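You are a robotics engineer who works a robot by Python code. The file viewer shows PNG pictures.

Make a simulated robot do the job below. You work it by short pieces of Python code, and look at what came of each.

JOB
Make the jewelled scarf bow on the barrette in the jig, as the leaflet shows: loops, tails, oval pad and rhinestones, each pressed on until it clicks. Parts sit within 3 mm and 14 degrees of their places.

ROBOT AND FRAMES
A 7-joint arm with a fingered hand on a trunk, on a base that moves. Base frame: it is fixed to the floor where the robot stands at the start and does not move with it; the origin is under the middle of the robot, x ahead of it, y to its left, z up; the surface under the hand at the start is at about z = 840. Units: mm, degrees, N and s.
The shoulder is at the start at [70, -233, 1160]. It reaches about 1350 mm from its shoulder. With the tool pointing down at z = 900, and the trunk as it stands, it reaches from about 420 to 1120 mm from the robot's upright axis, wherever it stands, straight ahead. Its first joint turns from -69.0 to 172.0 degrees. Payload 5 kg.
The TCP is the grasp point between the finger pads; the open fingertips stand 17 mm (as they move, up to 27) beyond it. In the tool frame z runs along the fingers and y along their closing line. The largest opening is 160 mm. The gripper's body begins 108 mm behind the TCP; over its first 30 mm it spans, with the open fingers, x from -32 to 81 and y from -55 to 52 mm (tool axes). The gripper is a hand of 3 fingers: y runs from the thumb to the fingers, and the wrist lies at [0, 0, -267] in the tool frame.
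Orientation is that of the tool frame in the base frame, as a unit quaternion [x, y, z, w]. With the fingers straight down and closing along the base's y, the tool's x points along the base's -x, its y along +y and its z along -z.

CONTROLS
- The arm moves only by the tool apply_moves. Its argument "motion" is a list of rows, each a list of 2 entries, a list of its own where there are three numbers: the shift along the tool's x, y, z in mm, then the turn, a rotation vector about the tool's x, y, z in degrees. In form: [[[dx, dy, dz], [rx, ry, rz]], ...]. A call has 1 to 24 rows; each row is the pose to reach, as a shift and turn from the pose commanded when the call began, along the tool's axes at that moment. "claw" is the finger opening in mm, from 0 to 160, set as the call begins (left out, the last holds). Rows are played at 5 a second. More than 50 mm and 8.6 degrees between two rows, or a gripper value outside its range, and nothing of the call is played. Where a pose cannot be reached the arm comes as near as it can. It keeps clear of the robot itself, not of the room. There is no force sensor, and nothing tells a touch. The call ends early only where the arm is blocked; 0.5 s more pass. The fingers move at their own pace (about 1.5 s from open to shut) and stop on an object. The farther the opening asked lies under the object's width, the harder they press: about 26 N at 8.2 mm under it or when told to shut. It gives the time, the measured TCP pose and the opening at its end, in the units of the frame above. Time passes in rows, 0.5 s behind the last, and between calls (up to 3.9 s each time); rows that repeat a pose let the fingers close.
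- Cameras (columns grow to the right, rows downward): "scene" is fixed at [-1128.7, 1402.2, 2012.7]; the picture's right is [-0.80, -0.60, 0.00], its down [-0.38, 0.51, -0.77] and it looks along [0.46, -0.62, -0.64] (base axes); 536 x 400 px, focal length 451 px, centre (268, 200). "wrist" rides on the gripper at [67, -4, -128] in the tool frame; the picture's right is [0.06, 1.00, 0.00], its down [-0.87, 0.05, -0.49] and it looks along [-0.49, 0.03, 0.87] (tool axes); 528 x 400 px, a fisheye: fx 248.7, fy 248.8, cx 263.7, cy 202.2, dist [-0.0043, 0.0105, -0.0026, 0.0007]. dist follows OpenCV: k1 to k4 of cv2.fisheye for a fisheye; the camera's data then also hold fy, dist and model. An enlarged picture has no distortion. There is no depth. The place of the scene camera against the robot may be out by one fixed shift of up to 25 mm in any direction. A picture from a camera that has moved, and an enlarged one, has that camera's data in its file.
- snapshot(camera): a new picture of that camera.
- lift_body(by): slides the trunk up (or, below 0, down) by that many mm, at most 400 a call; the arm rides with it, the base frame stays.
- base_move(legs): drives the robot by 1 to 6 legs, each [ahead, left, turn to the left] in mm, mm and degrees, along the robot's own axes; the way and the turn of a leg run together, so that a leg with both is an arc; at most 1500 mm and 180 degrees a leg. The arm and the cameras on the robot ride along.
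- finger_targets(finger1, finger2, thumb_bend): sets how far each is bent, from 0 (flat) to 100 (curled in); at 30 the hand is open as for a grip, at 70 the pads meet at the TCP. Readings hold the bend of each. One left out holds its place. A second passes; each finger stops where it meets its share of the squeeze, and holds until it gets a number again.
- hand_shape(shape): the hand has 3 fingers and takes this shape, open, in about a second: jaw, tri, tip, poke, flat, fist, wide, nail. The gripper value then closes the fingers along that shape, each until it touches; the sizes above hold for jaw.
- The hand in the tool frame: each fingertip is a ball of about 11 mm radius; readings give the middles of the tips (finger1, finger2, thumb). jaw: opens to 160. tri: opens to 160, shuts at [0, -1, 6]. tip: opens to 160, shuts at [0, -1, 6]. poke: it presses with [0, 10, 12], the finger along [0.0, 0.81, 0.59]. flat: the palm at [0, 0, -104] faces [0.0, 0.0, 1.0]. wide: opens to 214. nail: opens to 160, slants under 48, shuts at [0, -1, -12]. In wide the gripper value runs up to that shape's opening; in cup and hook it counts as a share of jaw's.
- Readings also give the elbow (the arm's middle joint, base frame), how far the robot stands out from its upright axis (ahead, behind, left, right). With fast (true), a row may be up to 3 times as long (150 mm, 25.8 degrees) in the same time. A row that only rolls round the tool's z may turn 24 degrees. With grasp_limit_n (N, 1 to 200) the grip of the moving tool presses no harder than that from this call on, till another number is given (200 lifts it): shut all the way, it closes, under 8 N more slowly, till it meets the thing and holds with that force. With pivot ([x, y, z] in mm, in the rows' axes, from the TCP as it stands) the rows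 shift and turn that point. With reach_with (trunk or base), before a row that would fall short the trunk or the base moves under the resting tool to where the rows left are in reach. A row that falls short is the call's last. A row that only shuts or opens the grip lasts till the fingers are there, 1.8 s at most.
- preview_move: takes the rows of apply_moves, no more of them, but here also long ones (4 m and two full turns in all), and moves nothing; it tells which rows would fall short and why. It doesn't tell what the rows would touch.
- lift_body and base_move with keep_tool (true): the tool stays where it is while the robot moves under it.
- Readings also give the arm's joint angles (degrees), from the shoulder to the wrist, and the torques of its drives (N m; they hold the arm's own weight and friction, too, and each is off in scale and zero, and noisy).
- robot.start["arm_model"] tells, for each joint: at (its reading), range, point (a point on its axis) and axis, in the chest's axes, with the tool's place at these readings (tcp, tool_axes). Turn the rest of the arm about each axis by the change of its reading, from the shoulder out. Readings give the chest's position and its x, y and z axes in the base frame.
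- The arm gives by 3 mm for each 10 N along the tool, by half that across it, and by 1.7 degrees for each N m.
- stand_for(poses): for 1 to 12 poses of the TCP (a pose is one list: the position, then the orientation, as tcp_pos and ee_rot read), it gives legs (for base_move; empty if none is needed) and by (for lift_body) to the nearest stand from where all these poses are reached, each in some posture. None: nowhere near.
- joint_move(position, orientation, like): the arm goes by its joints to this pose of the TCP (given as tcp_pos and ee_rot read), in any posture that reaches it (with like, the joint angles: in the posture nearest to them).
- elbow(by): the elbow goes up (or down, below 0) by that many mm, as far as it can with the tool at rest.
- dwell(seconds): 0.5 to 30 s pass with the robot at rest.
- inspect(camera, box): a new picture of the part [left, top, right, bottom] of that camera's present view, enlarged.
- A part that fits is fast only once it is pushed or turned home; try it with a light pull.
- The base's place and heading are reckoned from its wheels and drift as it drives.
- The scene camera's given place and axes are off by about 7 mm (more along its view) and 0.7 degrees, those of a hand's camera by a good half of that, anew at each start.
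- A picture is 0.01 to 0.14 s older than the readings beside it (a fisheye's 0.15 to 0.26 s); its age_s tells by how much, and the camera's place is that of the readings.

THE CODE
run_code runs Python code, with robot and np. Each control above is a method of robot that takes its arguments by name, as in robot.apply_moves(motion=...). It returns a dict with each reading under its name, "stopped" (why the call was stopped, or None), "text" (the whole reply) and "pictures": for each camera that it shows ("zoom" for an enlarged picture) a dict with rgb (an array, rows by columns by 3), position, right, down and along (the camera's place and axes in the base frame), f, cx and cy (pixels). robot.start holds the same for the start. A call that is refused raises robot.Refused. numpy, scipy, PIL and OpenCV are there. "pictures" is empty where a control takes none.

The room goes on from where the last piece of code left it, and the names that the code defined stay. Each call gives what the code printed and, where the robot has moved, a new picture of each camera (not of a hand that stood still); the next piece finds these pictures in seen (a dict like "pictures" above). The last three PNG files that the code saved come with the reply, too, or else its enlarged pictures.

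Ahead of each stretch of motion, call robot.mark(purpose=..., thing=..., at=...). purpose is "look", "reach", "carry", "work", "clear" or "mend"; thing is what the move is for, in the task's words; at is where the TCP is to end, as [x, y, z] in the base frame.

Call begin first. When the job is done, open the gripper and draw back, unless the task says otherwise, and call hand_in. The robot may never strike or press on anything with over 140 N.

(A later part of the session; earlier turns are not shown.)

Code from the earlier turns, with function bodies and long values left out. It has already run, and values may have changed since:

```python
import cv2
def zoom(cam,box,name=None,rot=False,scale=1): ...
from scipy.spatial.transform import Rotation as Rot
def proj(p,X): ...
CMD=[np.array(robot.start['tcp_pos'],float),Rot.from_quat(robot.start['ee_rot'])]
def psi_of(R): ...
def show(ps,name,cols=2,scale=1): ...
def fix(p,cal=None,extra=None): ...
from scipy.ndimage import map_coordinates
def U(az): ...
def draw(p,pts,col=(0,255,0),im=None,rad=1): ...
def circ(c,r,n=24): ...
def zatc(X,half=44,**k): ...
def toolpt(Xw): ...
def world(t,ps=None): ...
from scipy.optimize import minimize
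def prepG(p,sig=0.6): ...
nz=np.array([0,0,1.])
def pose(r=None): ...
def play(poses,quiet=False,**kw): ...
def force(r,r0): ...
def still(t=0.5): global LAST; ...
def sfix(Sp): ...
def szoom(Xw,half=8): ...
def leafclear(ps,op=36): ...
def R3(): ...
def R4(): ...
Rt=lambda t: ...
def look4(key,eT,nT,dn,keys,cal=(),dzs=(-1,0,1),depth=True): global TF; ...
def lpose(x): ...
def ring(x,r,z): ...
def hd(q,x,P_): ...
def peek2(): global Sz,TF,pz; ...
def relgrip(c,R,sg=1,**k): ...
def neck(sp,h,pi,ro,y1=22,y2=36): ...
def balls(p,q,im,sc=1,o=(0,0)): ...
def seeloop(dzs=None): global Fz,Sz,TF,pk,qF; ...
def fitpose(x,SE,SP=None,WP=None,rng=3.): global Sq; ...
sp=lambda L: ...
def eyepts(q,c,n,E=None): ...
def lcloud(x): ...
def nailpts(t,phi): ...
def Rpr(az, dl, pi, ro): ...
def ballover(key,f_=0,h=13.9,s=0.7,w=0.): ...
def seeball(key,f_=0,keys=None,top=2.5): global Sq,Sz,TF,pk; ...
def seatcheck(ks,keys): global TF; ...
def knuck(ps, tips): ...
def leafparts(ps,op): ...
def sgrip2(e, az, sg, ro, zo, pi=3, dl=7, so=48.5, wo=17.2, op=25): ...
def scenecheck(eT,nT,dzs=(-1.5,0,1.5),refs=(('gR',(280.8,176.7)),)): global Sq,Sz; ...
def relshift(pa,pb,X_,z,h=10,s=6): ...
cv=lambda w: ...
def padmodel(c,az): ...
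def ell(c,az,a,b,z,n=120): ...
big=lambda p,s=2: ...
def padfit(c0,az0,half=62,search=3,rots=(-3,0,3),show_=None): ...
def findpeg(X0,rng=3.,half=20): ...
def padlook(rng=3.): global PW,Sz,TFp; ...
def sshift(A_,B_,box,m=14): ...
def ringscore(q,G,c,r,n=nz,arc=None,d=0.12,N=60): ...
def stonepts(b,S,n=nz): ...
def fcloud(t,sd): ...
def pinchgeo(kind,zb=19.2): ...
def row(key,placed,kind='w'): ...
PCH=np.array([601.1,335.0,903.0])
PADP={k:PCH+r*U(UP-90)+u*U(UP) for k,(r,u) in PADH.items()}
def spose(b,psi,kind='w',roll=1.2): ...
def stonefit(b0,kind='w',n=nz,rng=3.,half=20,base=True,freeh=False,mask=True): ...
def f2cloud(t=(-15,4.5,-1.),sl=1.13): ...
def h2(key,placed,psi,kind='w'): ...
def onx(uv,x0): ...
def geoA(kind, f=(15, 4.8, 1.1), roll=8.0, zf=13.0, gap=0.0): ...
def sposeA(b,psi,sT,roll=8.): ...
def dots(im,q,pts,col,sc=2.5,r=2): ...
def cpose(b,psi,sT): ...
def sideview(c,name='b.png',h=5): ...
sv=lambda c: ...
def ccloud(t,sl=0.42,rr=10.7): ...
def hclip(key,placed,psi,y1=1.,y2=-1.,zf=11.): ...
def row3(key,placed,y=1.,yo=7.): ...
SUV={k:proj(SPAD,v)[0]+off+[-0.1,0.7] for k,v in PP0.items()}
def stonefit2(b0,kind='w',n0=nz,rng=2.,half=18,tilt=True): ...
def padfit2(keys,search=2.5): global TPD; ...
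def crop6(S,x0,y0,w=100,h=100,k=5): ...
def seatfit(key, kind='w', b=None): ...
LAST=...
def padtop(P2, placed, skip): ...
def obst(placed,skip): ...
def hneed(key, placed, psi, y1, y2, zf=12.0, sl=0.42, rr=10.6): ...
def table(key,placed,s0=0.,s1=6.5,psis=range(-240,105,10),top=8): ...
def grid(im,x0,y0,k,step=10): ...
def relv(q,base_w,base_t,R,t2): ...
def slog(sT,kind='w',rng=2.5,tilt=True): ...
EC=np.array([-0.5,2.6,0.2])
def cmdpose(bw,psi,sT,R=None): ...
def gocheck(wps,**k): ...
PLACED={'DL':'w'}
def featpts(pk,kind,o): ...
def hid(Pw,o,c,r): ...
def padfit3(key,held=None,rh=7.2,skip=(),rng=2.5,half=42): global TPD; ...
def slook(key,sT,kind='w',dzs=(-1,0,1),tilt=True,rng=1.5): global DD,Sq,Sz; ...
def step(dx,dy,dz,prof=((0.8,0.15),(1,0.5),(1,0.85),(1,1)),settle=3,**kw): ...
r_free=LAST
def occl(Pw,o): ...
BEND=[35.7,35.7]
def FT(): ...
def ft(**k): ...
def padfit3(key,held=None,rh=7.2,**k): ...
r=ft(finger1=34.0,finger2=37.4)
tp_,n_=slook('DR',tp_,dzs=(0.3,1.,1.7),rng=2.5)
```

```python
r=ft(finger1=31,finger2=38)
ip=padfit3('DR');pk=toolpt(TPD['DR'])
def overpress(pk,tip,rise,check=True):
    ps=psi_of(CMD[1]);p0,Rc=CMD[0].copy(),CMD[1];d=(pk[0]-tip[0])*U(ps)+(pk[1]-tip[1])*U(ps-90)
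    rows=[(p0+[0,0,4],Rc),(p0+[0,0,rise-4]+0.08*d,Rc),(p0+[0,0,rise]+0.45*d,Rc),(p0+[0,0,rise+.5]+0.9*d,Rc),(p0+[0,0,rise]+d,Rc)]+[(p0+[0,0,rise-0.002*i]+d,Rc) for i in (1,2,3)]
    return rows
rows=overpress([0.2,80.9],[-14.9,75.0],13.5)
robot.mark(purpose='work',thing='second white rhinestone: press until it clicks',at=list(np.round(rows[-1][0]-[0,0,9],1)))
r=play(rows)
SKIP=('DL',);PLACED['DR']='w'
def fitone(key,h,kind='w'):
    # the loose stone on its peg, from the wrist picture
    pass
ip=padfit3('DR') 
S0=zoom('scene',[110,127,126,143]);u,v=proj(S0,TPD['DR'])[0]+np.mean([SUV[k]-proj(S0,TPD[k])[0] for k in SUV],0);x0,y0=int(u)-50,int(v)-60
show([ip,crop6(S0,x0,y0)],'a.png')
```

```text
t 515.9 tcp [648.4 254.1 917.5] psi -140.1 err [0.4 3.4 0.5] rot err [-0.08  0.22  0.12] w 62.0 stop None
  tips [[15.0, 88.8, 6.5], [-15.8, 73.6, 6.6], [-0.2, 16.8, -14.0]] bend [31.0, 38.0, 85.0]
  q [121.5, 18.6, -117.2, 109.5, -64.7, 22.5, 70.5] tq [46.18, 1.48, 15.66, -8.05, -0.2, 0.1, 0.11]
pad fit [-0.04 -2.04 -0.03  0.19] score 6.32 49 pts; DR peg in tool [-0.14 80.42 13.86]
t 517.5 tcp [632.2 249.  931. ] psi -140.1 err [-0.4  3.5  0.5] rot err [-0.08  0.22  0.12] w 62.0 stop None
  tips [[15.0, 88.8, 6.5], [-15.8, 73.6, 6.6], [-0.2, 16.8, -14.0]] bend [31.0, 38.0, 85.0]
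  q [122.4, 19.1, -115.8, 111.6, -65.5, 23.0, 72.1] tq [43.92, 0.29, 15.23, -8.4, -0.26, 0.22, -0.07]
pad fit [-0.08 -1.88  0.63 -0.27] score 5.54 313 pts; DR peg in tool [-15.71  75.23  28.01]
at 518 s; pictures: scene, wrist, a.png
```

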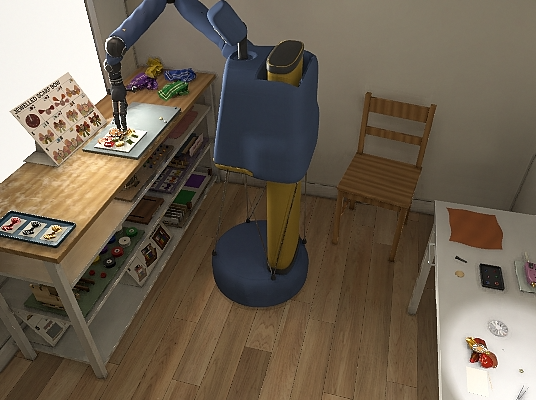

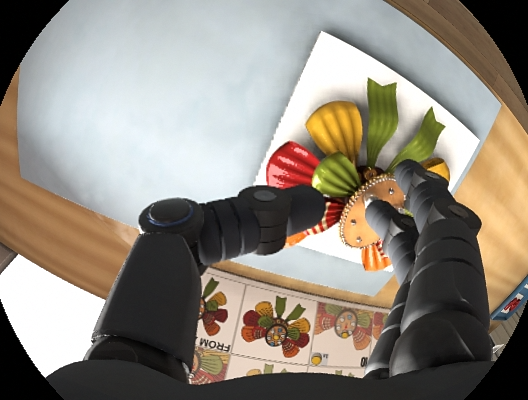

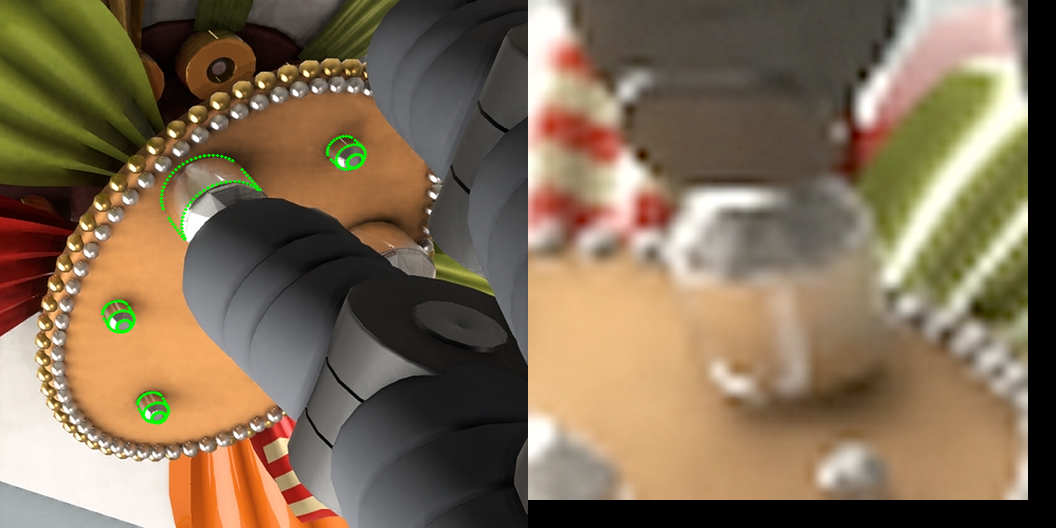

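```python
r_free=LAST
r=step(-0.2,0,-12.0,prof=((1,.2),(1,.35),(1,.5),(1,.65),(1,.8),(1,.92),(1,1)),settle=3)
print(force(r,r_free))
S1=zoom('scene',[110,127,126,143]);SKIP=('DL','DR');ip=padfit3('DR');h,im=seatfit('DR')
show([crop6(S0,x0,y0),crop6(S1,x0,y0),im],'a.png',cols=3)
```

```text
t 520.0 tcp [633.  248.6 921.3] psi -140.1 err [0.2 2.9 2.8] rot err [-1.26 -0.22  0.12] w 62.0 stop None
  tips [[15.0, 88.8, 6.5], [-14.9, 76.8, 5.1], [-0.2, 16.8, -14.0]] bend [31.0, 37.0, 85.0]
  q [121.4, 19.8, -115.8, 111.7, -64.7, 22.1, 72.0] tq [40.2, 0.14, 11.25, -3.93, -0.53, 0.1, 0.13]
[0.5 0.9 7.6]
pad fit [-0.5  -3.52  1.46  0.1 ] score 3.55 243 pts; DR peg in tool [-14.81  74.75  16.81]
DR height over seat 0.2 score 6.12 median 4.27
at 520 s; pictures: scene, wrist, a.png
```

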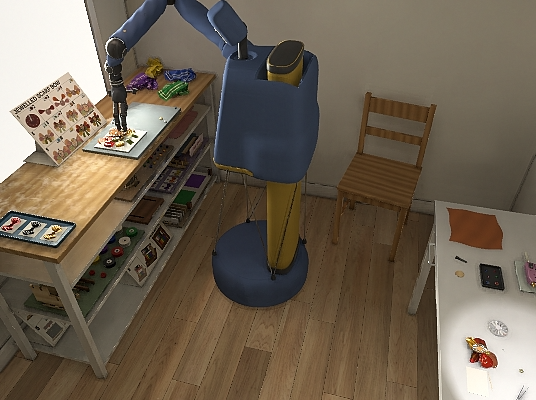

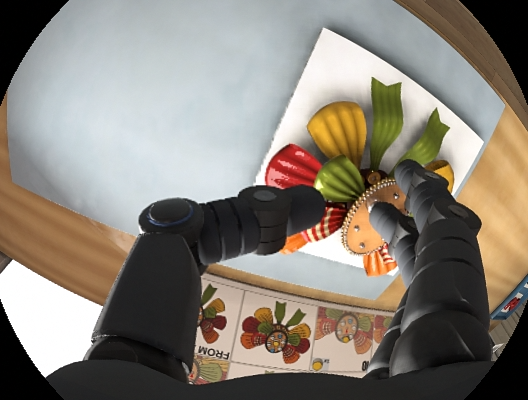

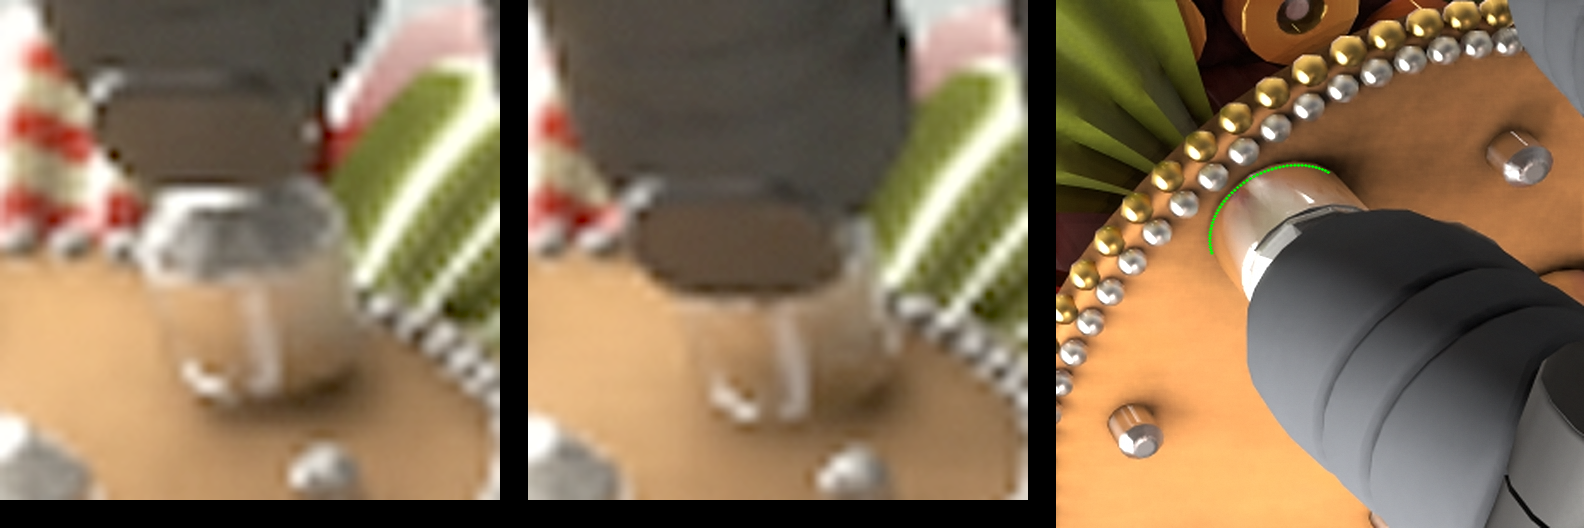

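```python
for key,pl in [('UL',['DL','DR']),('UR',['DL','DR']),('UL',['DL','DR','UR']),('UR',['DL','DR','UL'])]:
    print(key,pl)
    for psi in range(-210,-49,10):
        print('  ',psi,[ (sg,[round(float(hneed(key,pl,psi,sg*s,-sg*s,zf=11,rr=10.4)),1) for s in (0,2,4,5.5)]) for sg in (1,-1)])
```

```text
UL ['DL', 'DR']
   -210 [(1, [2.3, 1.9, 1.2, 1.6]), (-1, [2.3, 2.3, 3.3, 5.1])]
   -200 [(1, [2.2, 2.4, 2.3, 1.9]), (-1, [2.2, 4.0, 6.3, 7.9])]
   -190 [(1, [4.7, 2.3, 2.5, 2.6]), (-1, [4.7, 6.8, 8.6, 9.4])]
   -180 [(1, [7.3, 5.4, 3.4, 2.5]), (-1, [7.3, 8.7, 9.5, 9.9])]
   -170 [(1, [8.9, 7.9, 6.3, 5.0]), (-1, [8.9, 9.4, 9.6, 9.6])]
   -160 [(1, [9.4, 9.2, 8.6, 7.9]), (-1, [9.4, 9.4, 9.0, 8.6])]
   -150 [(1, [9.2, 9.5, 9.5, 9.4]), (-1, [9.2, 8.5, 8.8, 8.7])]
   -140 [(1, [9.3, 9.1, 9.6, 9.9]), (-1, [9.3, 9.3, 8.0, 6.4])]
   -130 [(1, [9.1, 10.1, 10.1, 10.0]), (-1, [9.1, 6.8, 2.9, 2.8])]
   -120 [(1, [4.6, 8.0, 10.2, 10.6]), (-1, [4.6, 2.6, 2.8, 2.7])]
   -110 [(1, [2.6, 2.3, 7.2, 9.0]), (-1, [2.6, 2.6, 2.4, 1.9])]
   -100 [(1, [2.5, 2.7, 2.5, 4.8]), (-1, [2.5, 2.0, 1.9, 2.3])]
   -90 [(1, [1.7, 2.4, 2.8, 2.8]), (-1, [1.7, 2.6, 1.4, -0.9])]
   -80 [(1, [2.8, 2.8, 2.4, 2.7]), (-1, [2.8, -0.8, -0.9, -0.9])]
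   -70 [(1, [-0.9, 2.0, 3.0, 2.3]), (-1, [-0.9, -0.9, -0.9, 0.3])]
   -60 [(1, [-0.9, -0.9, 0.3, 2.8]), (-1, [-0.9, -0.6, 1.1, 2.0])]
   -50 [(1, [-0.0, -0.9, -0.9, -0.5]), (-1, [-0.0, 1.4, 2.3, 2.6])]
UR ['DL', 'DR']
   -210 [(1, [2.6, 2.5, 2.0, 1.4]), (-1, [2.6, 2.5, 3.3, 5.1])]
   -200 [(1, [2.3, 2.7, 2.7, 2.5]), (-1, [2.3, 4.0, 6.3, 7.9])]
   -190 [(1, [4.7, 2.3, 2.7, 2.8]), (-1, [4.7, 6.8, 8.6, 9.4])]
   -180 [(1, [7.3, 5.4, 3.4, 2.6]), (-1, [7.3, 8.7, 9.5, 9.9])]
   -170 [(1, [8.9, 7.9, 6.3, 5.0]), (-1, [8.9, 9.4, 9.6, 9.6])]
   -160 [(1, [9.4, 9.2, 8.6, 7.9]), (-1, [9.4, 9.4, 9.0, 8.6])]
   -150 [(1, [9.2, 9.5, 9.5, 9.4]), (-1, [9.2, 8.5, 8.8, 8.7])]
   -140 [(1, [9.3, 9.1, 9.6, 9.9]), (-1, [9.3, 9.3, 8.0, 6.4])]
   -130 [(1, [9.1, 10.1, 10.1, 10.0]), (-1, [9.1, 6.8, 2.9, 2.6])]
   -120 [(1, [4.6, 8.0, 10.2, 10.6]), (-1, [4.6, 2.4, 2.4, 2.3])]
   -110 [(1, [2.3, 2.2, 7.2, 9.0]), (-1, [2.3, 2.2, 1.7, 1.0])]
   -100 [(1, [2.0, 2.4, 2.4, 4.8]), (-1, [2.0, 1.2, -0.2, -0.9])]
   -90 [(1, [0.7, 1.8, 2.4, 2.6]), (-1, [0.7, -0.9, -0.9, -0.9])]
   -80 [(1, [-0.9, 0.3, 1.7, 2.3]), (-1, [-0.9, -0.9, -0.9, 2.1])]
   -70 [(1, [-0.9, -0.9, -0.2, 1.1]), (-1, [-0.9, -0.3, 3.0, 3.0])]
   -60 [(1, [0.6, -0.9, -0.9, -0.9]), (-1, [0.6, 3.0, 2.0, 2.6])]
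   -50 [(1, [2.6, 2.4, -0.9, -0.9]), (-1, [2.6, 2.2, 2.7, 2.8])]
UL ['DL', 'DR', 'UR']
   -210 [(1, [2.3, 1.9, 1.2, 2.2]), (-1, [2.3, 2.3, 3.3, 5.1])]
   -200 [(1, [2.2, 2.4, 2.3, 1.9]), (-1, [2.2, 4.0, 6.3, 7.9])]
   -190 [(1, [4.7, 2.3, 2.5, 2.6]), (-1, [4.7, 6.8, 8.6, 9.4])]
   -180 [(1, [7.3, 5.4, 3.4, 2.5]), (-1, [7.3, 8.7, 9.5, 9.9])]
   -170 [(1, [8.9, 7.9, 6.3, 5.0]), (-1, [8.9, 9.4, 9.6, 9.6])]
   -160 [(1, [9.4, 9.2, 8.6, 7.9]), (-1, [9.4, 9.4, 9.0, 8.6])]
   -150 [(1, [9.2, 9.5, 9.5, 9.4]), (-1, [9.2, 8.5, 8.8, 8.7])]
   -140 [(1, [9.3, 9.1, 9.6, 9.9]), (-1, [9.3, 9.3, 8.0, 6.4])]
   -130 [(1, [9.1, 10.1, 10.1, 10.0]), (-1, [9.1, 6.8, 2.9, 2.8])]
   -120 [(1, [4.6, 8.0, 10.2, 10.6]), (-1, [4.6, 2.6, 2.8, 2.7])]
   -110 [(1, [2.6, 2.3, 7.2, 9.0]), (-1, [2.6, 2.6, 2.4, 1.9])]
   -100 [(1, [2.5, 2.7, 2.5, 4.8]), (-1, [2.5, 2.0, 1.9, 3.5])]
   -90 [(1, [1.7, 2.4, 2.8, 2.8]), (-1, [1.7, 2.6, 3.5, 4.3])]
   -80 [(1, [2.8, 2.8, 2.4, 2.7]), (-1, [2.8, 3.2, 3.7, 3.9])]
   -70 [(1, [3.2, 2.8, 3.0, 2.3]), (-1, [3.2, 3.1, 2.7, 2.2])]
   -60 [(1, [2.8, 3.4, 3.5, 3.5]), (-1, [2.8, 1.6, 1.1, 2.0])]
   -50 [(1, [2.4, 2.7, 3.7, 4.3]), (-1, [2.4, 1.4, 2.3, 2.6])]
UR ['DL', 'DR', 'UL']
   -210 [(1, [2.6, 2.5, 4.2, 6.0]), (-1, [2.6, 2.5, 3.3, 5.1])]
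   -200 [(1, [2.3, 2.7, 2.7, 2.5]), (-1, [2.3, 4.0, 6.3, 7.9])]
   -190 [(1, [4.7, 2.3, 2.7, 2.8]), (-1, [4.7, 6.8, 8.6, 9.4])]
   -180 [(1, [7.3, 5.4, 3.4, 2.6]), (-1, [7.3, 8.7, 9.5, 9.9])]
   -170 [(1, [8.9, 7.9, 6.3, 5.0]), (-1, [8.9, 9.4, 9.6, 9.6])]
   -160 [(1, [9.4, 9.2, 8.6, 7.9]), (-1, [9.4, 9.4, 9.0, 8.6])]
   -150 [(1, [9.2, 9.5, 9.5, 9.4]), (-1, [9.2, 8.5, 8.8, 8.7])]
   -140 [(1, [9.3, 9.1, 9.6, 9.9]), (-1, [9.3, 9.3, 8.0, 6.4])]
   -130 [(1, [9.1, 10.1, 10.1, 10.0]), (-1, [9.1, 6.8, 2.9, 2.6])]
   -120 [(1, [4.6, 8.0, 10.2, 10.6]), (-1, [4.6, 2.4, 2.4, 2.3])]
   -110 [(1, [2.3, 2.2, 7.2, 9.0]), (-1, [2.3, 2.2, 1.7, 5.0])]
   -100 [(1, [2.0, 2.4, 2.4, 4.8]), (-1, [2.0, 3.9, 5.6, 6.4])]
   -90 [(1, [2.9, 1.8, 2.4, 2.6]), (-1, [2.9, 3.8, 3.5, 4.3])]
   -80 [(1, [2.3, 0.4, 1.7, 2.3]), (-1, [2.3, 3.2, 3.7, 3.9])]
   -70 [(1, [3.2, 2.8, 2.0, 1.1]), (-1, [3.2, 3.1, 3.0, 3.0])]
   -60 [(1, [2.8, 3.4, 3.5, 3.5]), (-1, [2.8, 3.0, 2.0, 2.6])]
   -50 [(1, [2.6, 2.7, 3.7, 4.3]), (-1, [2.6, 2.2, 2.7, 2.8])]
at 520 s; pictures: none, as the robot has not moved
```

```python
def padfit3(key,held=None,rh=7.2,loaded=False,rng=2.5,half=42):
    global TPD
    e_=pose()[0]-CMD[0];c0=PCH+([-0.6,-0.7,0] if loaded else e_-EC+[0,-2.1,0.3]);dR=Rot.identity()
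    if not loaded:
        dR=pose()[1]*CMD[1].inv();piv=world([0,80,17]);R0z=CMD[1].apply([0,80,17]);c0=piv+dR.apply(c0-piv)+dR.apply(R0z)-R0z
    PG={k:c0+dR.apply(v-PCH) for k,v in PADP.items()};Z=zatc((c0+PG[key])/2,half);q=fix(Z);o=q['position'];Pm,Nm,Wm=[],[],[]
    for k in PG:
        if k in SKIP or k==key:continue
        P_,N_,W_=featpts(PG[k],PLACED.get(k),o);m=occl(P_,o)
        for s in (0,6,12):m|=hid(P_,o,world(np.array([0,15.8,-13])+[0,-s*0.9,-s*0.4]),13)
        if held is not None:
            for hh in (2,6):m|=hid(P_,o,held+[0,0,hh],rh)
        for j in PLACED:
            if j!=k:m|=hid(P_,o,PG[j]+[0,0,2],7.5)
        uv=proj(q,P_);m|=(uv.min(1)<4)|(uv.max(1)>Z['rgb'].shape[0]-5)
        Pm.append(P_[~m]);Nm.append(N_[~m]);Wm.append(W_[~m])
    Pm,Nm,Wm=np.vstack(Pm),np.vstack(Nm),np.concatenate(Wm);cm=Pm.mean(0);ray=(cm-o)/(o[2]-cm[2])
    def T(x,X):return cm+Rot.from_euler('z',x[3],degrees=True).apply(X-cm)+[x[0],x[1],0]+x[2]*ray
    def sc(G,x,d):
        A_=proj(q,T(x,Pm+Nm*d));B_=proj(q,T(x,Pm-Nm*d))
        df=np.array([map_coordinates(g,[A_[:,1],A_[:,0]],order=1,mode='nearest')-map_coordinates(g,[B_[:,1],B_[:,0]],order=1,mode='nearest') for g in G])
        return (Wm*np.sqrt(np.minimum(np.linalg.norm(df,axis=0),50)+1)).sum()/Wm.sum()-0.04*(x[2]/0.8)**2-0.03*(x[3]/0.4)**2
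    G=prepG(Z,1.6);g=np.arange(-rng,rng+.01,0.25);_,u,v=max((sc(G,(u,v,0,0),0.25),u,v) for u in g for v in g);G=prepG(Z,0.9);x0=np.array([u,v,0,0.])
    s=minimize(lambda x:-sc(G,x,0.18),x0,method='Nelder-Mead',options=dict(initial_simplex=np.vstack([x0,x0+np.diag([.15,.15,.6,.3])]),xatol=.02,fatol=1e-3))
    TPD={k:T(s.x,v[None])[0] for k,v in PG.items()};print('pad fit',np.round(s.x,2),'score %.2f'%-s.fun,len(Pm),'pts;',key,'peg in tool',np.round(toolpt(TPD[key]),2))
    return draw(Z,T(s.x,Pm))
SKIP=('DL',);ip=padfit3('DR',loaded=True);h,im=seatfit('DR')
# third white stone
sB=np.array([748.5,249.0,857.5])
def gripz(b,psi,sT,z):
    p,R=cmdpose(b,psi,sT);p[2]=z;return (p,R)
up=(CMD[0]+[2,0,30],CMD[1]);mid=gripz(sB+[-10,5,0],-140,[0,83.3,17],935);hov=gripz(sB,-140,[0,83.3,17],889.3)
print(hov[0],leafclear(gripz(sB,-140,[0,83.3,17],875.3),op=30))
robot.mark(purpose='reach',thing='third white rhinestone',at=list(np.round(hov[0]-[0,0,14],1)))
r=gocheck([up,mid,hov],v=40)
r=ft(finger1=28,finger2=39)
b,s,p,im2=stonefit(world([0,83.3,31]),'w',rng=5);print(b,s,np.round(toolpt(b),2))
S3=zoom('scene',[110,127,126,143])
show([crop6(S0,x0,y0),crop6(S3,x0,y0),im2],'a.png',cols=3)
```

```text
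pad fit [ 0.2   1.83 -0.72  0.11] score 5.80 243 pts; DR peg in tool [-15.8  75.4  19.9]
DR height over seat 1.0 score 6.05 median 4.60
[802.54420789 182.58849789 889.3       ] 17.6
t 522.2 tcp [802.7 185.3 889.4] psi -140.1 err [0.2 2.7 0.1] rot err [-0.04  0.11  0.12] w 62.0 stop None
  tips [[15.0, 88.8, 6.5], [-15.1, 74.1, 7.3], [-0.2, 16.8, -14.0]] bend [31.0, 38.0, 85.0]
  q [119.3, 23.4, -125.2, 96.6, -64.5, 23.7, 51.8] tq [50.02, -0.27, 15.57, -6.24, -0.33, 0.08, 0.07]
t 523.1 tcp [802.7 185.5 889.5] psi -140.1 err [0.2 2.9 0.2] rot err [0.   0.   0.12] w 66.5 stop None
  tips [[14.6, 92.4, 6.5], [-14.6, 73.3, 6.7], [-0.2, 16.8, -14.0]] bend [27.0, 39.0, 85.0]
  q [119.3, 23.4, -125.2, 96.6, -64.5, 23.7, 51.8] tq [50.1, -0.44, 15.04, -9.5, -0.14, 0.14, 0.03]
[748.02643722 246.85405872 860.74200596] 12.3524065 [ 0.72 80.97 31.  ]
at 523 s; pictures: scene, wrist, a.png
```

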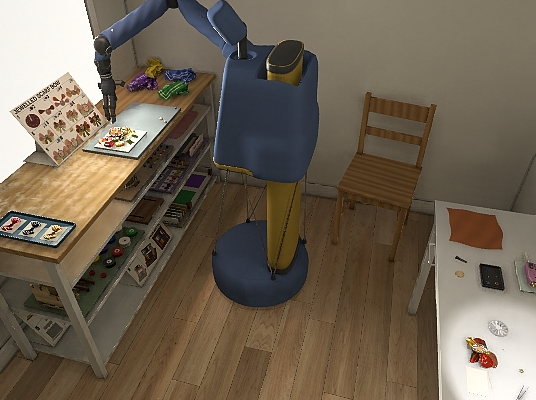

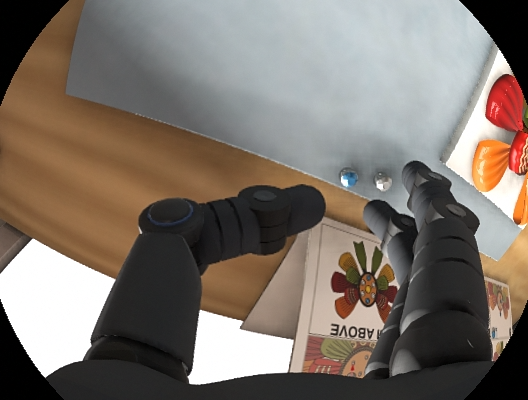

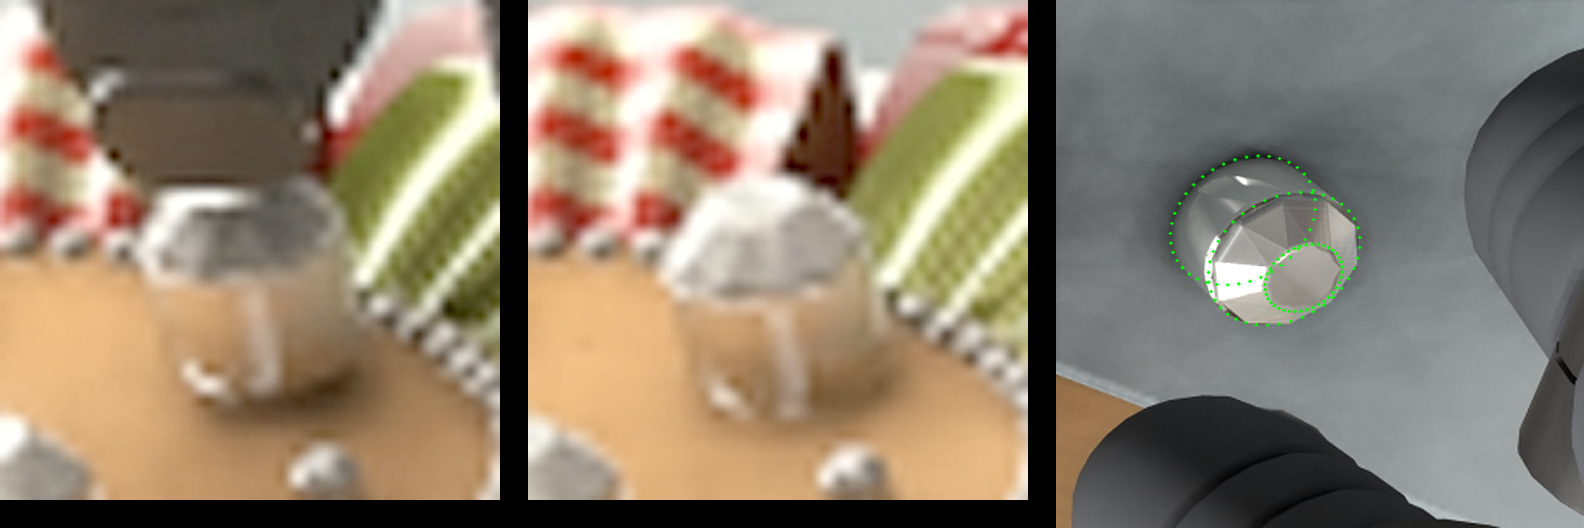

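```python
print(pose()[0],pose()[1].apply([0,1,0]),CMD[0])
tpn=toolpt(b);r0=LAST
r=step(tpn[0]+0.2,tpn[1]-83.3,875.4-CMD[0][2],prof=((0.7,0.1),(1,0.35),(1,0.65),(1,0.9),(1,1)));print(force(r,r0))
b,s,p,im=stonefit(world([-0.2,83.3,17.0]),'w',rng=2);print(b,s,np.round(toolpt(b),2),pose()[0])
def sview(bw,w=132,k=4):
    S=szoom(np.array(bw)+[0,0,8],8);u,v=proj(sfix(S),np.array(bw)+[0,0,6])[0];x_,y_=int(u)-w//2-8,int(v)-w//2
    return grid(crop6(S,x_,y_,w,w,k),x_,y_,k)
show([im,sview(b)],'a.png')
```

```text
[800.71495538 185.28206892 891.55682361] [-0.64273963  0.76608148  0.0022212 ] [802.54420789 182.58849789 889.3       ]
t 524.8 tcp [803.1 183.6 876.6] psi -140.1 err [-0.2  3.4  1.2] rot err [-0.11 -0.04  0.12] w 66.5 stop None
  tips [[14.6, 92.4, 6.5], [-14.8, 73.3, 5.7], [-0.2, 16.8, -14.0]] bend [28.0, 39.0, 85.0]
  q [118.3, 23.7, -125.4, 96.6, -64.0, 22.7, 51.7] tq [48.65, -0.16, 15.08, -6.26, -0.13, 0.36, 0.06]
[ 1.5 -0.5  1.8]
[748.28299504 246.83268024 859.17822645] 13.285632 [ 0.51 84.09 17.  ] [802.68935566 182.62674525 875.84753877]
at 525 s; pictures: scene, wrist, a.png
```

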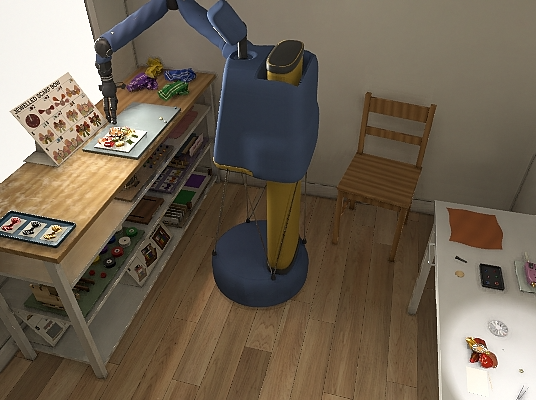

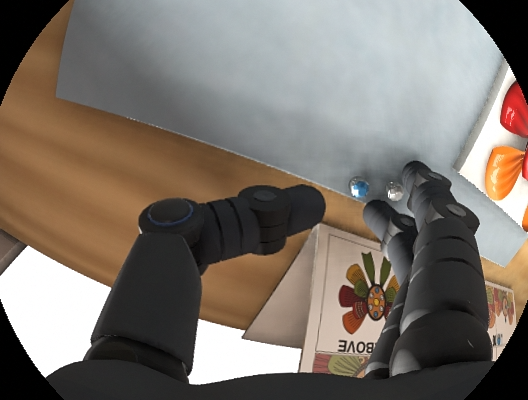

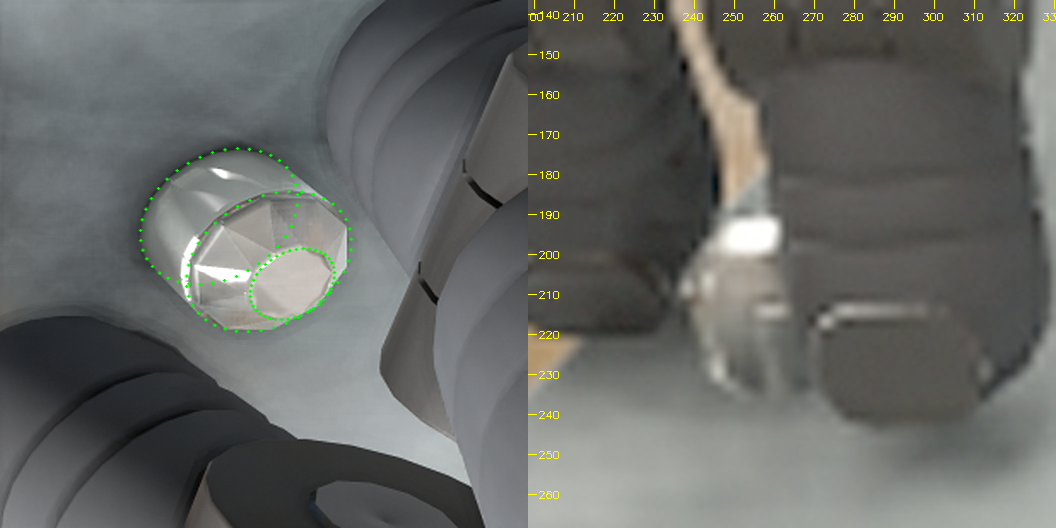

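```python
robot.mark(purpose='reach',thing='third white rhinestone: clip it',at=list(np.round(CMD[0],1)))
r=ft(finger1=31,finger2=36.3)
t_,iv0=slog([0.3,84,17.0])
show([iv0,sview(b)],'a.png')
```

```text
t 525.9 tcp [803.1 183.5 876.2] psi -140.1 err [-0.2  3.3  0.8] rot err [0.   0.   0.12] w 62.1 stop None
  tips [[15.6, 89.1, 6.0], [-14.4, 78.7, 6.0], [-0.2, 16.8, -14.0]] bend [31.0, 36.0, 85.0]
  q [118.3, 23.7, -125.4, 96.6, -64.1, 22.7, 51.7] tq [49.55, -0.71, 14.18, -7.49, -0.08, 0.04, 0.12]
stone [5.000e-02 8.364e+01 1.700e+01] tilt [ 1.7 -0.5] score 6.50
at 526 s; pictures: scene, wrist, a.png
```

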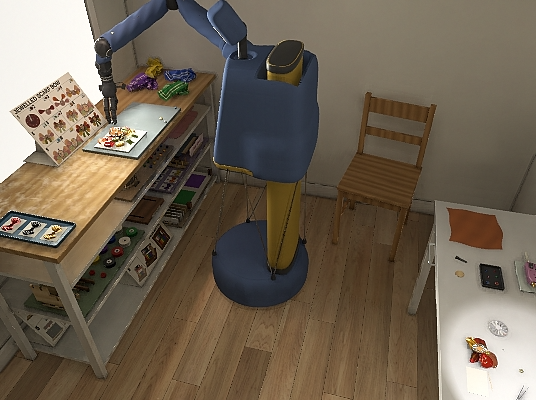

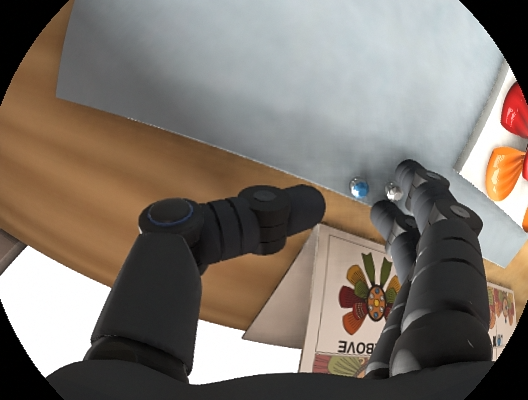

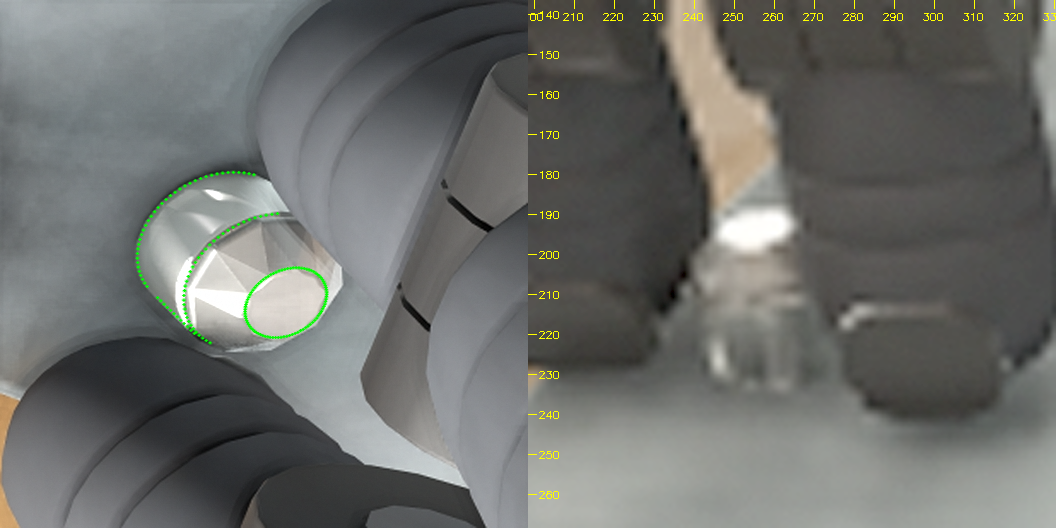

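```python
r=ft(finger1=36.2)
t_,iv0=slog([0,78.5,17.0],rng=3)
robot.mark(purpose='carry',thing='third white rhinestone to the upper right peg',at=[690,315,917])
p0,Rc=CMD[0].copy(),CMD[1]
r=play([(p0+[0,0,z],Rc) for z in (0.002,1,3,7,12,14,14.002,14.004)])
t_,iv=slog(t_)
show([iv0,iv,sview(world(t_))],'a.png',cols=3)
```

```text
t 527.3 tcp [802.9 183.7 876.7] psi -140.1 err [-0.4  3.5  1.3] rot err [-0.11 -0.04  0.12] w 47.6 stop None
  tips [[14.4, 73.7, 6.9], [-14.4, 78.7, 6.0], [-0.2, 16.8, -14.0]] bend [39.0, 36.0, 85.0]
  q [118.3, 23.7, -125.4, 96.6, -64.0, 22.8, 51.7] tq [48.86, -0.88, 14.82, -7.39, -0.27, -0.04, 0.18]
stone [-0.57 76.31 16.97] tilt [3.4 3.8] score 6.15
t 529.0 tcp [802.3 183.5 888.7] psi -140.1 err [-1.   3.3 -0.7] rot err [0.   0.   0.12] w 53.1 stop None
  tips [[14.6, 78.7, 7.6], [-14.4, 78.7, 6.0], [-0.2, 16.8, -14.0]] bend [36.0, 36.0, 85.0]
  q [119.6, 23.5, -125.8, 96.7, -64.1, 24.0, 51.7] tq [49.83, -1.21, 14.59, -7.11, -0.2, -0.04, 0.1]
stone [ 1.99 77.56 16.96] tilt [ 2.5 -4.2] score 2.89
at 529 s; pictures: scene, wrist, a.png
```

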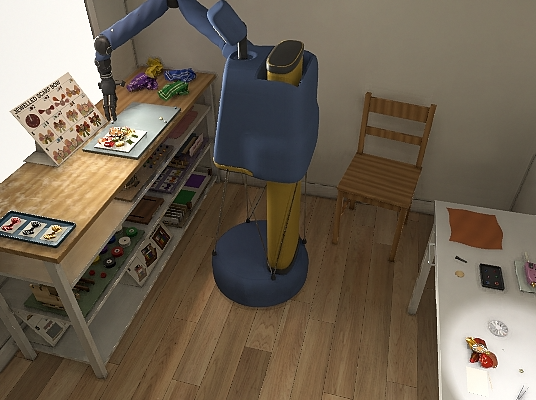

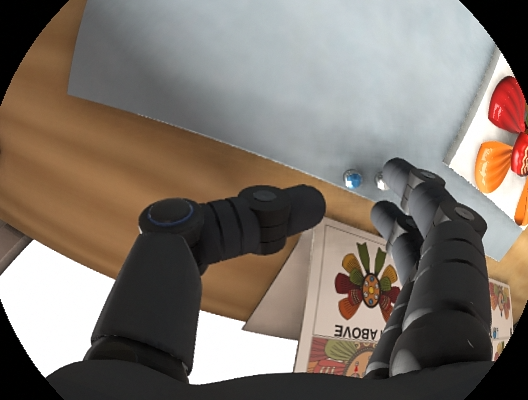

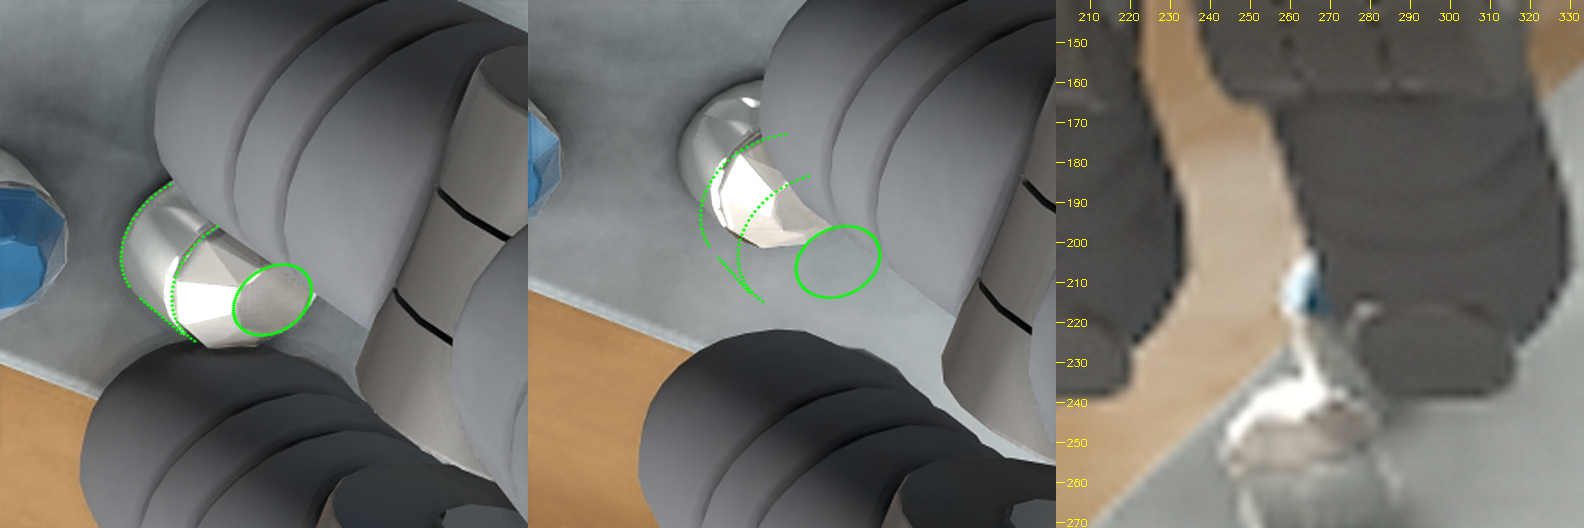

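```python
still();print(LAST['fingertips'],LAST['bend'],CMD[0])
t_,iv=slog([-0.3,77.5,31.0],rng=3,tilt=False)
show([iv,sview(world(t_))],'a.png',cols=3)
```

```text
[[14.6, 78.7, 7.6], [-14.4, 78.7, 6.0], [-0.2, 16.8, -14.0]] [36.0, 36.0, 85.0] [803.34112394 180.20999592 889.398     ]
stone [ 0.26 81.65 31.01] tilt [0.1 0.1] score 4.11
at 530 s; pictures: scene, wrist, a.png
```

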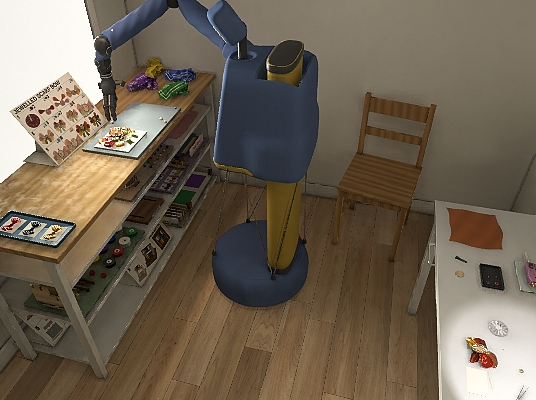

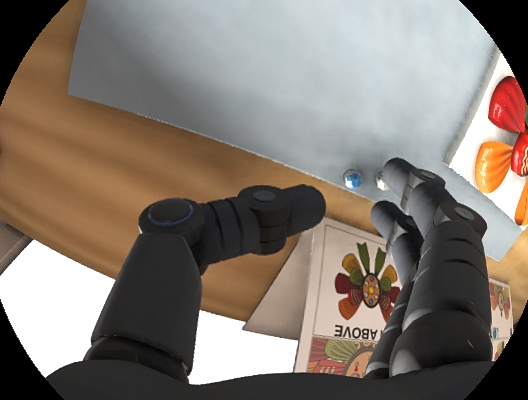

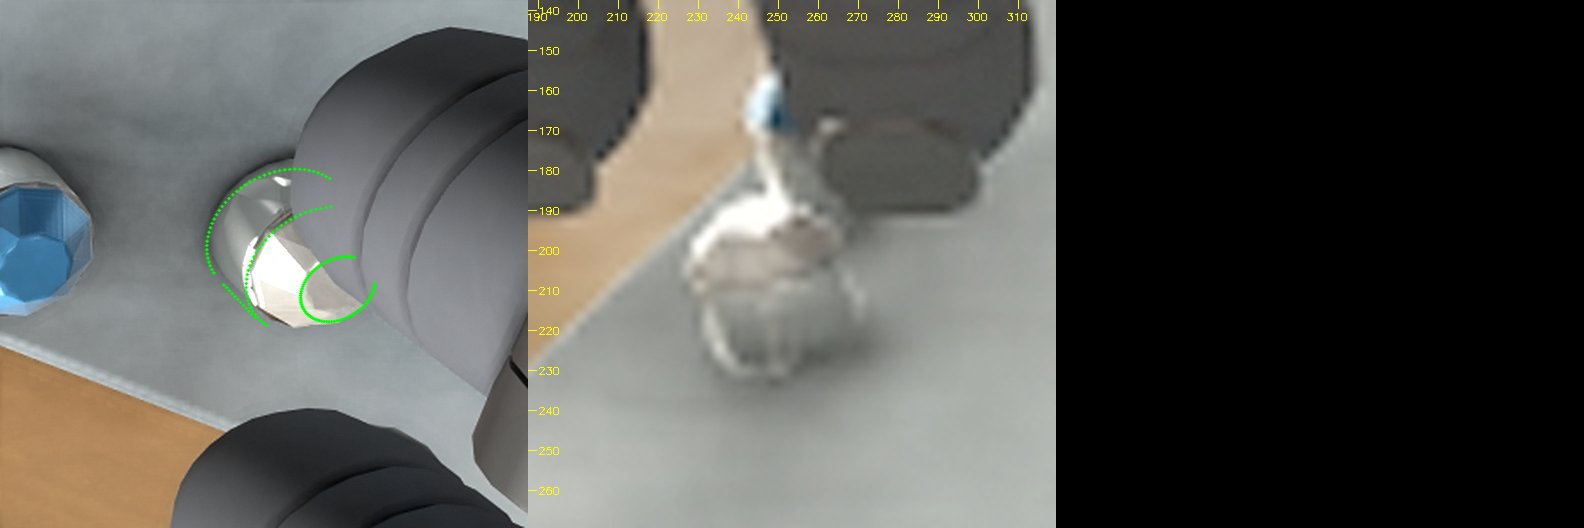

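```python
p=zatc(world([0,80,15]),28);q=fix(p);im=p['rgb'].copy()
def balls2(q,im,r=10.5):
    for t in FT():
        t=world(t);d=t-q['position'];d/=np.linalg.norm(d);Q=Rot.align_vectors([d],[nz])[0]
        for u,v in proj(q,t+Q.apply(circ([0,0,0],r,60))):cv2.circle(im,(int(u),int(v)),1,(255,0,255),-1)
    return im
balls2(q,im)
print(BEND,FT())
t_,iv=slog([1,82,31.0],rng=2,tilt=True)
show([im,iv,zatc(world([1,82,25]),12)['rgb']],'a.png',cols=3)
```

```text
[36.2, 36.3] [array([15. , 78.6,  5.9]), array([-15. ,  78.4,   5.9])]
stone [ 1.02 81.86 31.  ] tilt [ 1.5 -1.4] score 6.40
at 530 s; pictures: a.png
```

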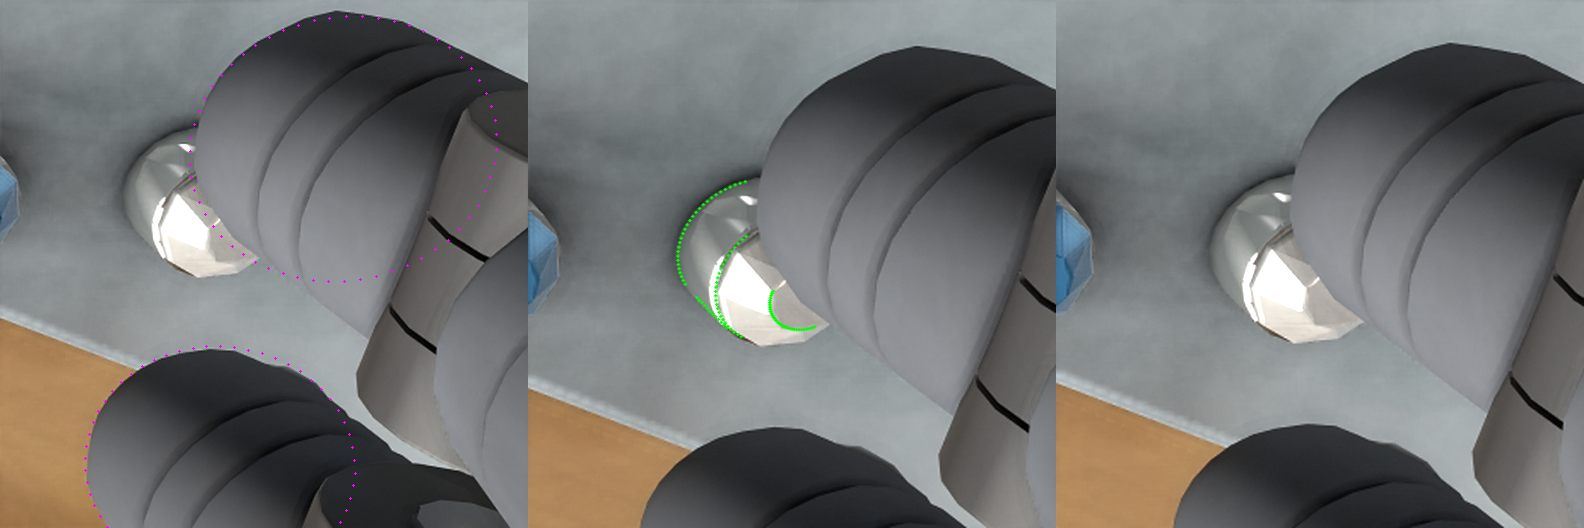

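```python
robot.mark(purpose='mend',thing='third white rhinestone: clip it anew',at=[800.5,182.2,873])
r=step(t_[0]-0.05,t_[1]-78.6,878.8-CMD[0][2],prof=((0.7,0.1),(1,0.4),(1,0.8),(1,1)))
r0=LAST
t_,iv=slog([0,78.6,20.4],rng=2,tilt=False)
show([iv,sview(world(t_))],'a.png',cols=3)
```

```text
t 531.0 tcp [801.7 184.5 878.1] psi -140.1 err [ 1.2  2.4 -0.7] rot err [0.   0.   0.12] w 53.0 stop None
  tips [[14.6, 78.7, 7.6], [-14.4, 78.7, 6.0], [-0.2, 16.8, -14.0]] bend [36.0, 36.0, 85.0]
  q [118.9, 23.4, -125.7, 97.0, -63.8, 23.1, 52.2] tq [48.05, -0.47, 14.95, -7.29, -0.13, 0.28, 0.17]
stone [ 0.11 78.19 20.4 ] tilt [-0. -0.] score 6.37
at 531 s; pictures: scene, wrist, a.png
```

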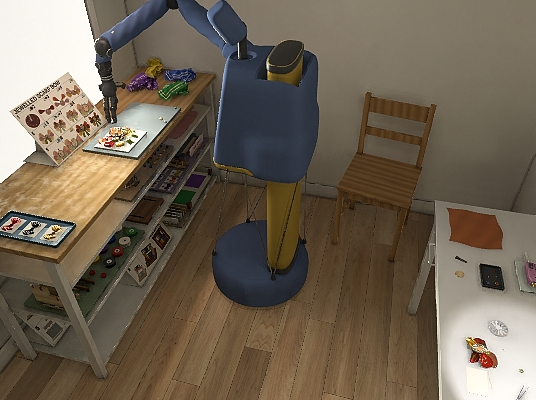

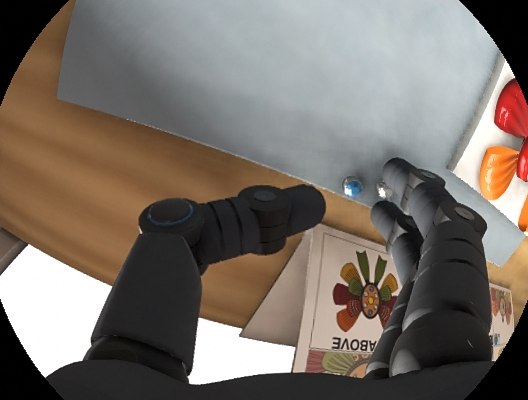

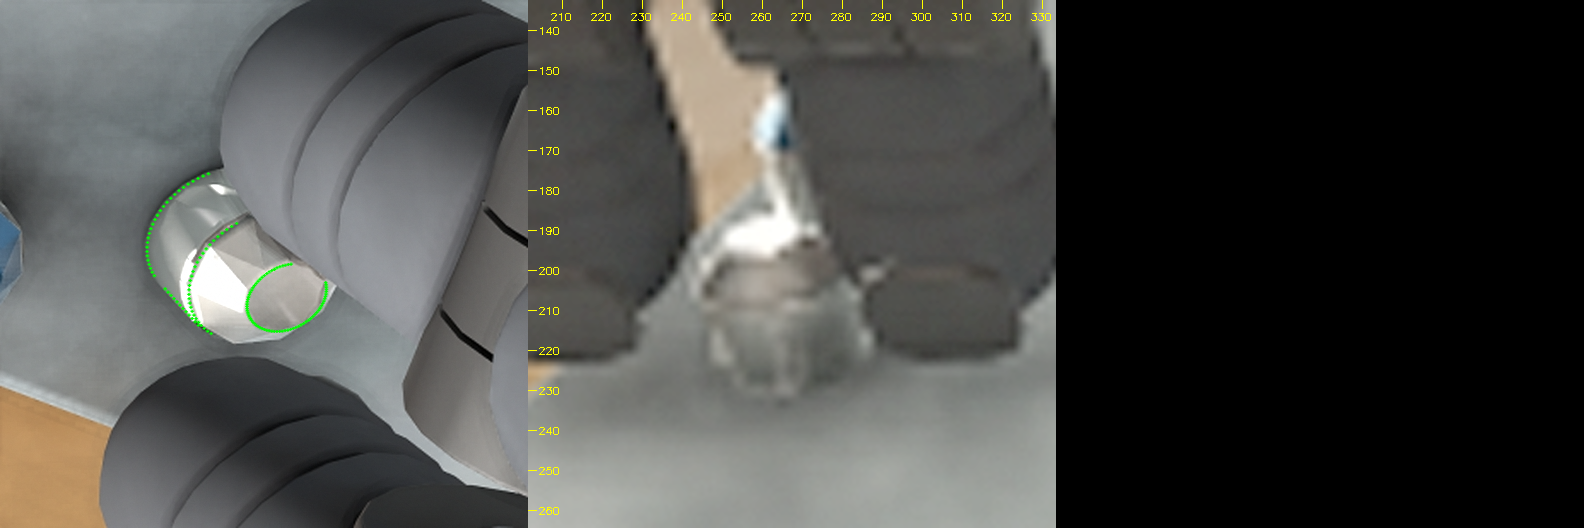

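```python
r=step(0,-0.2,-5.6,prof=((1,0.2),(1,0.4),(1,0.6),(1,0.8),(1,1)));print(force(r,r0))
t_,iv=slog([0,78.4,17],rng=2,tilt=True)
show([iv,sview(world(t_))],'a.png',cols=3)
```

```text
t 533.1 tcp [800.9 184.8 874.3] psi -140.1 err [0.3 2.9 1.1] rot err [-0.76  0.09  0.12] w 52.2 stop None
  tips [[14.0, 78.5, 6.8], [-15.6, 78.3, 5.0], [-0.2, 16.8, -14.0]] bend [36.0, 36.0, 85.0]
  q [118.4, 23.7, -125.6, 96.7, -63.5, 23.1, 51.9] tq [44.82, -0.37, 14.6, -3.56, -0.22, 0.19, -0.1]
[ 0.8 -0.2  4.3]
stone [ 0.35 76.74 16.98] tilt [ 1.6 -0.4] score 6.37
at 535 s; pictures: scene, wrist, a.png
```

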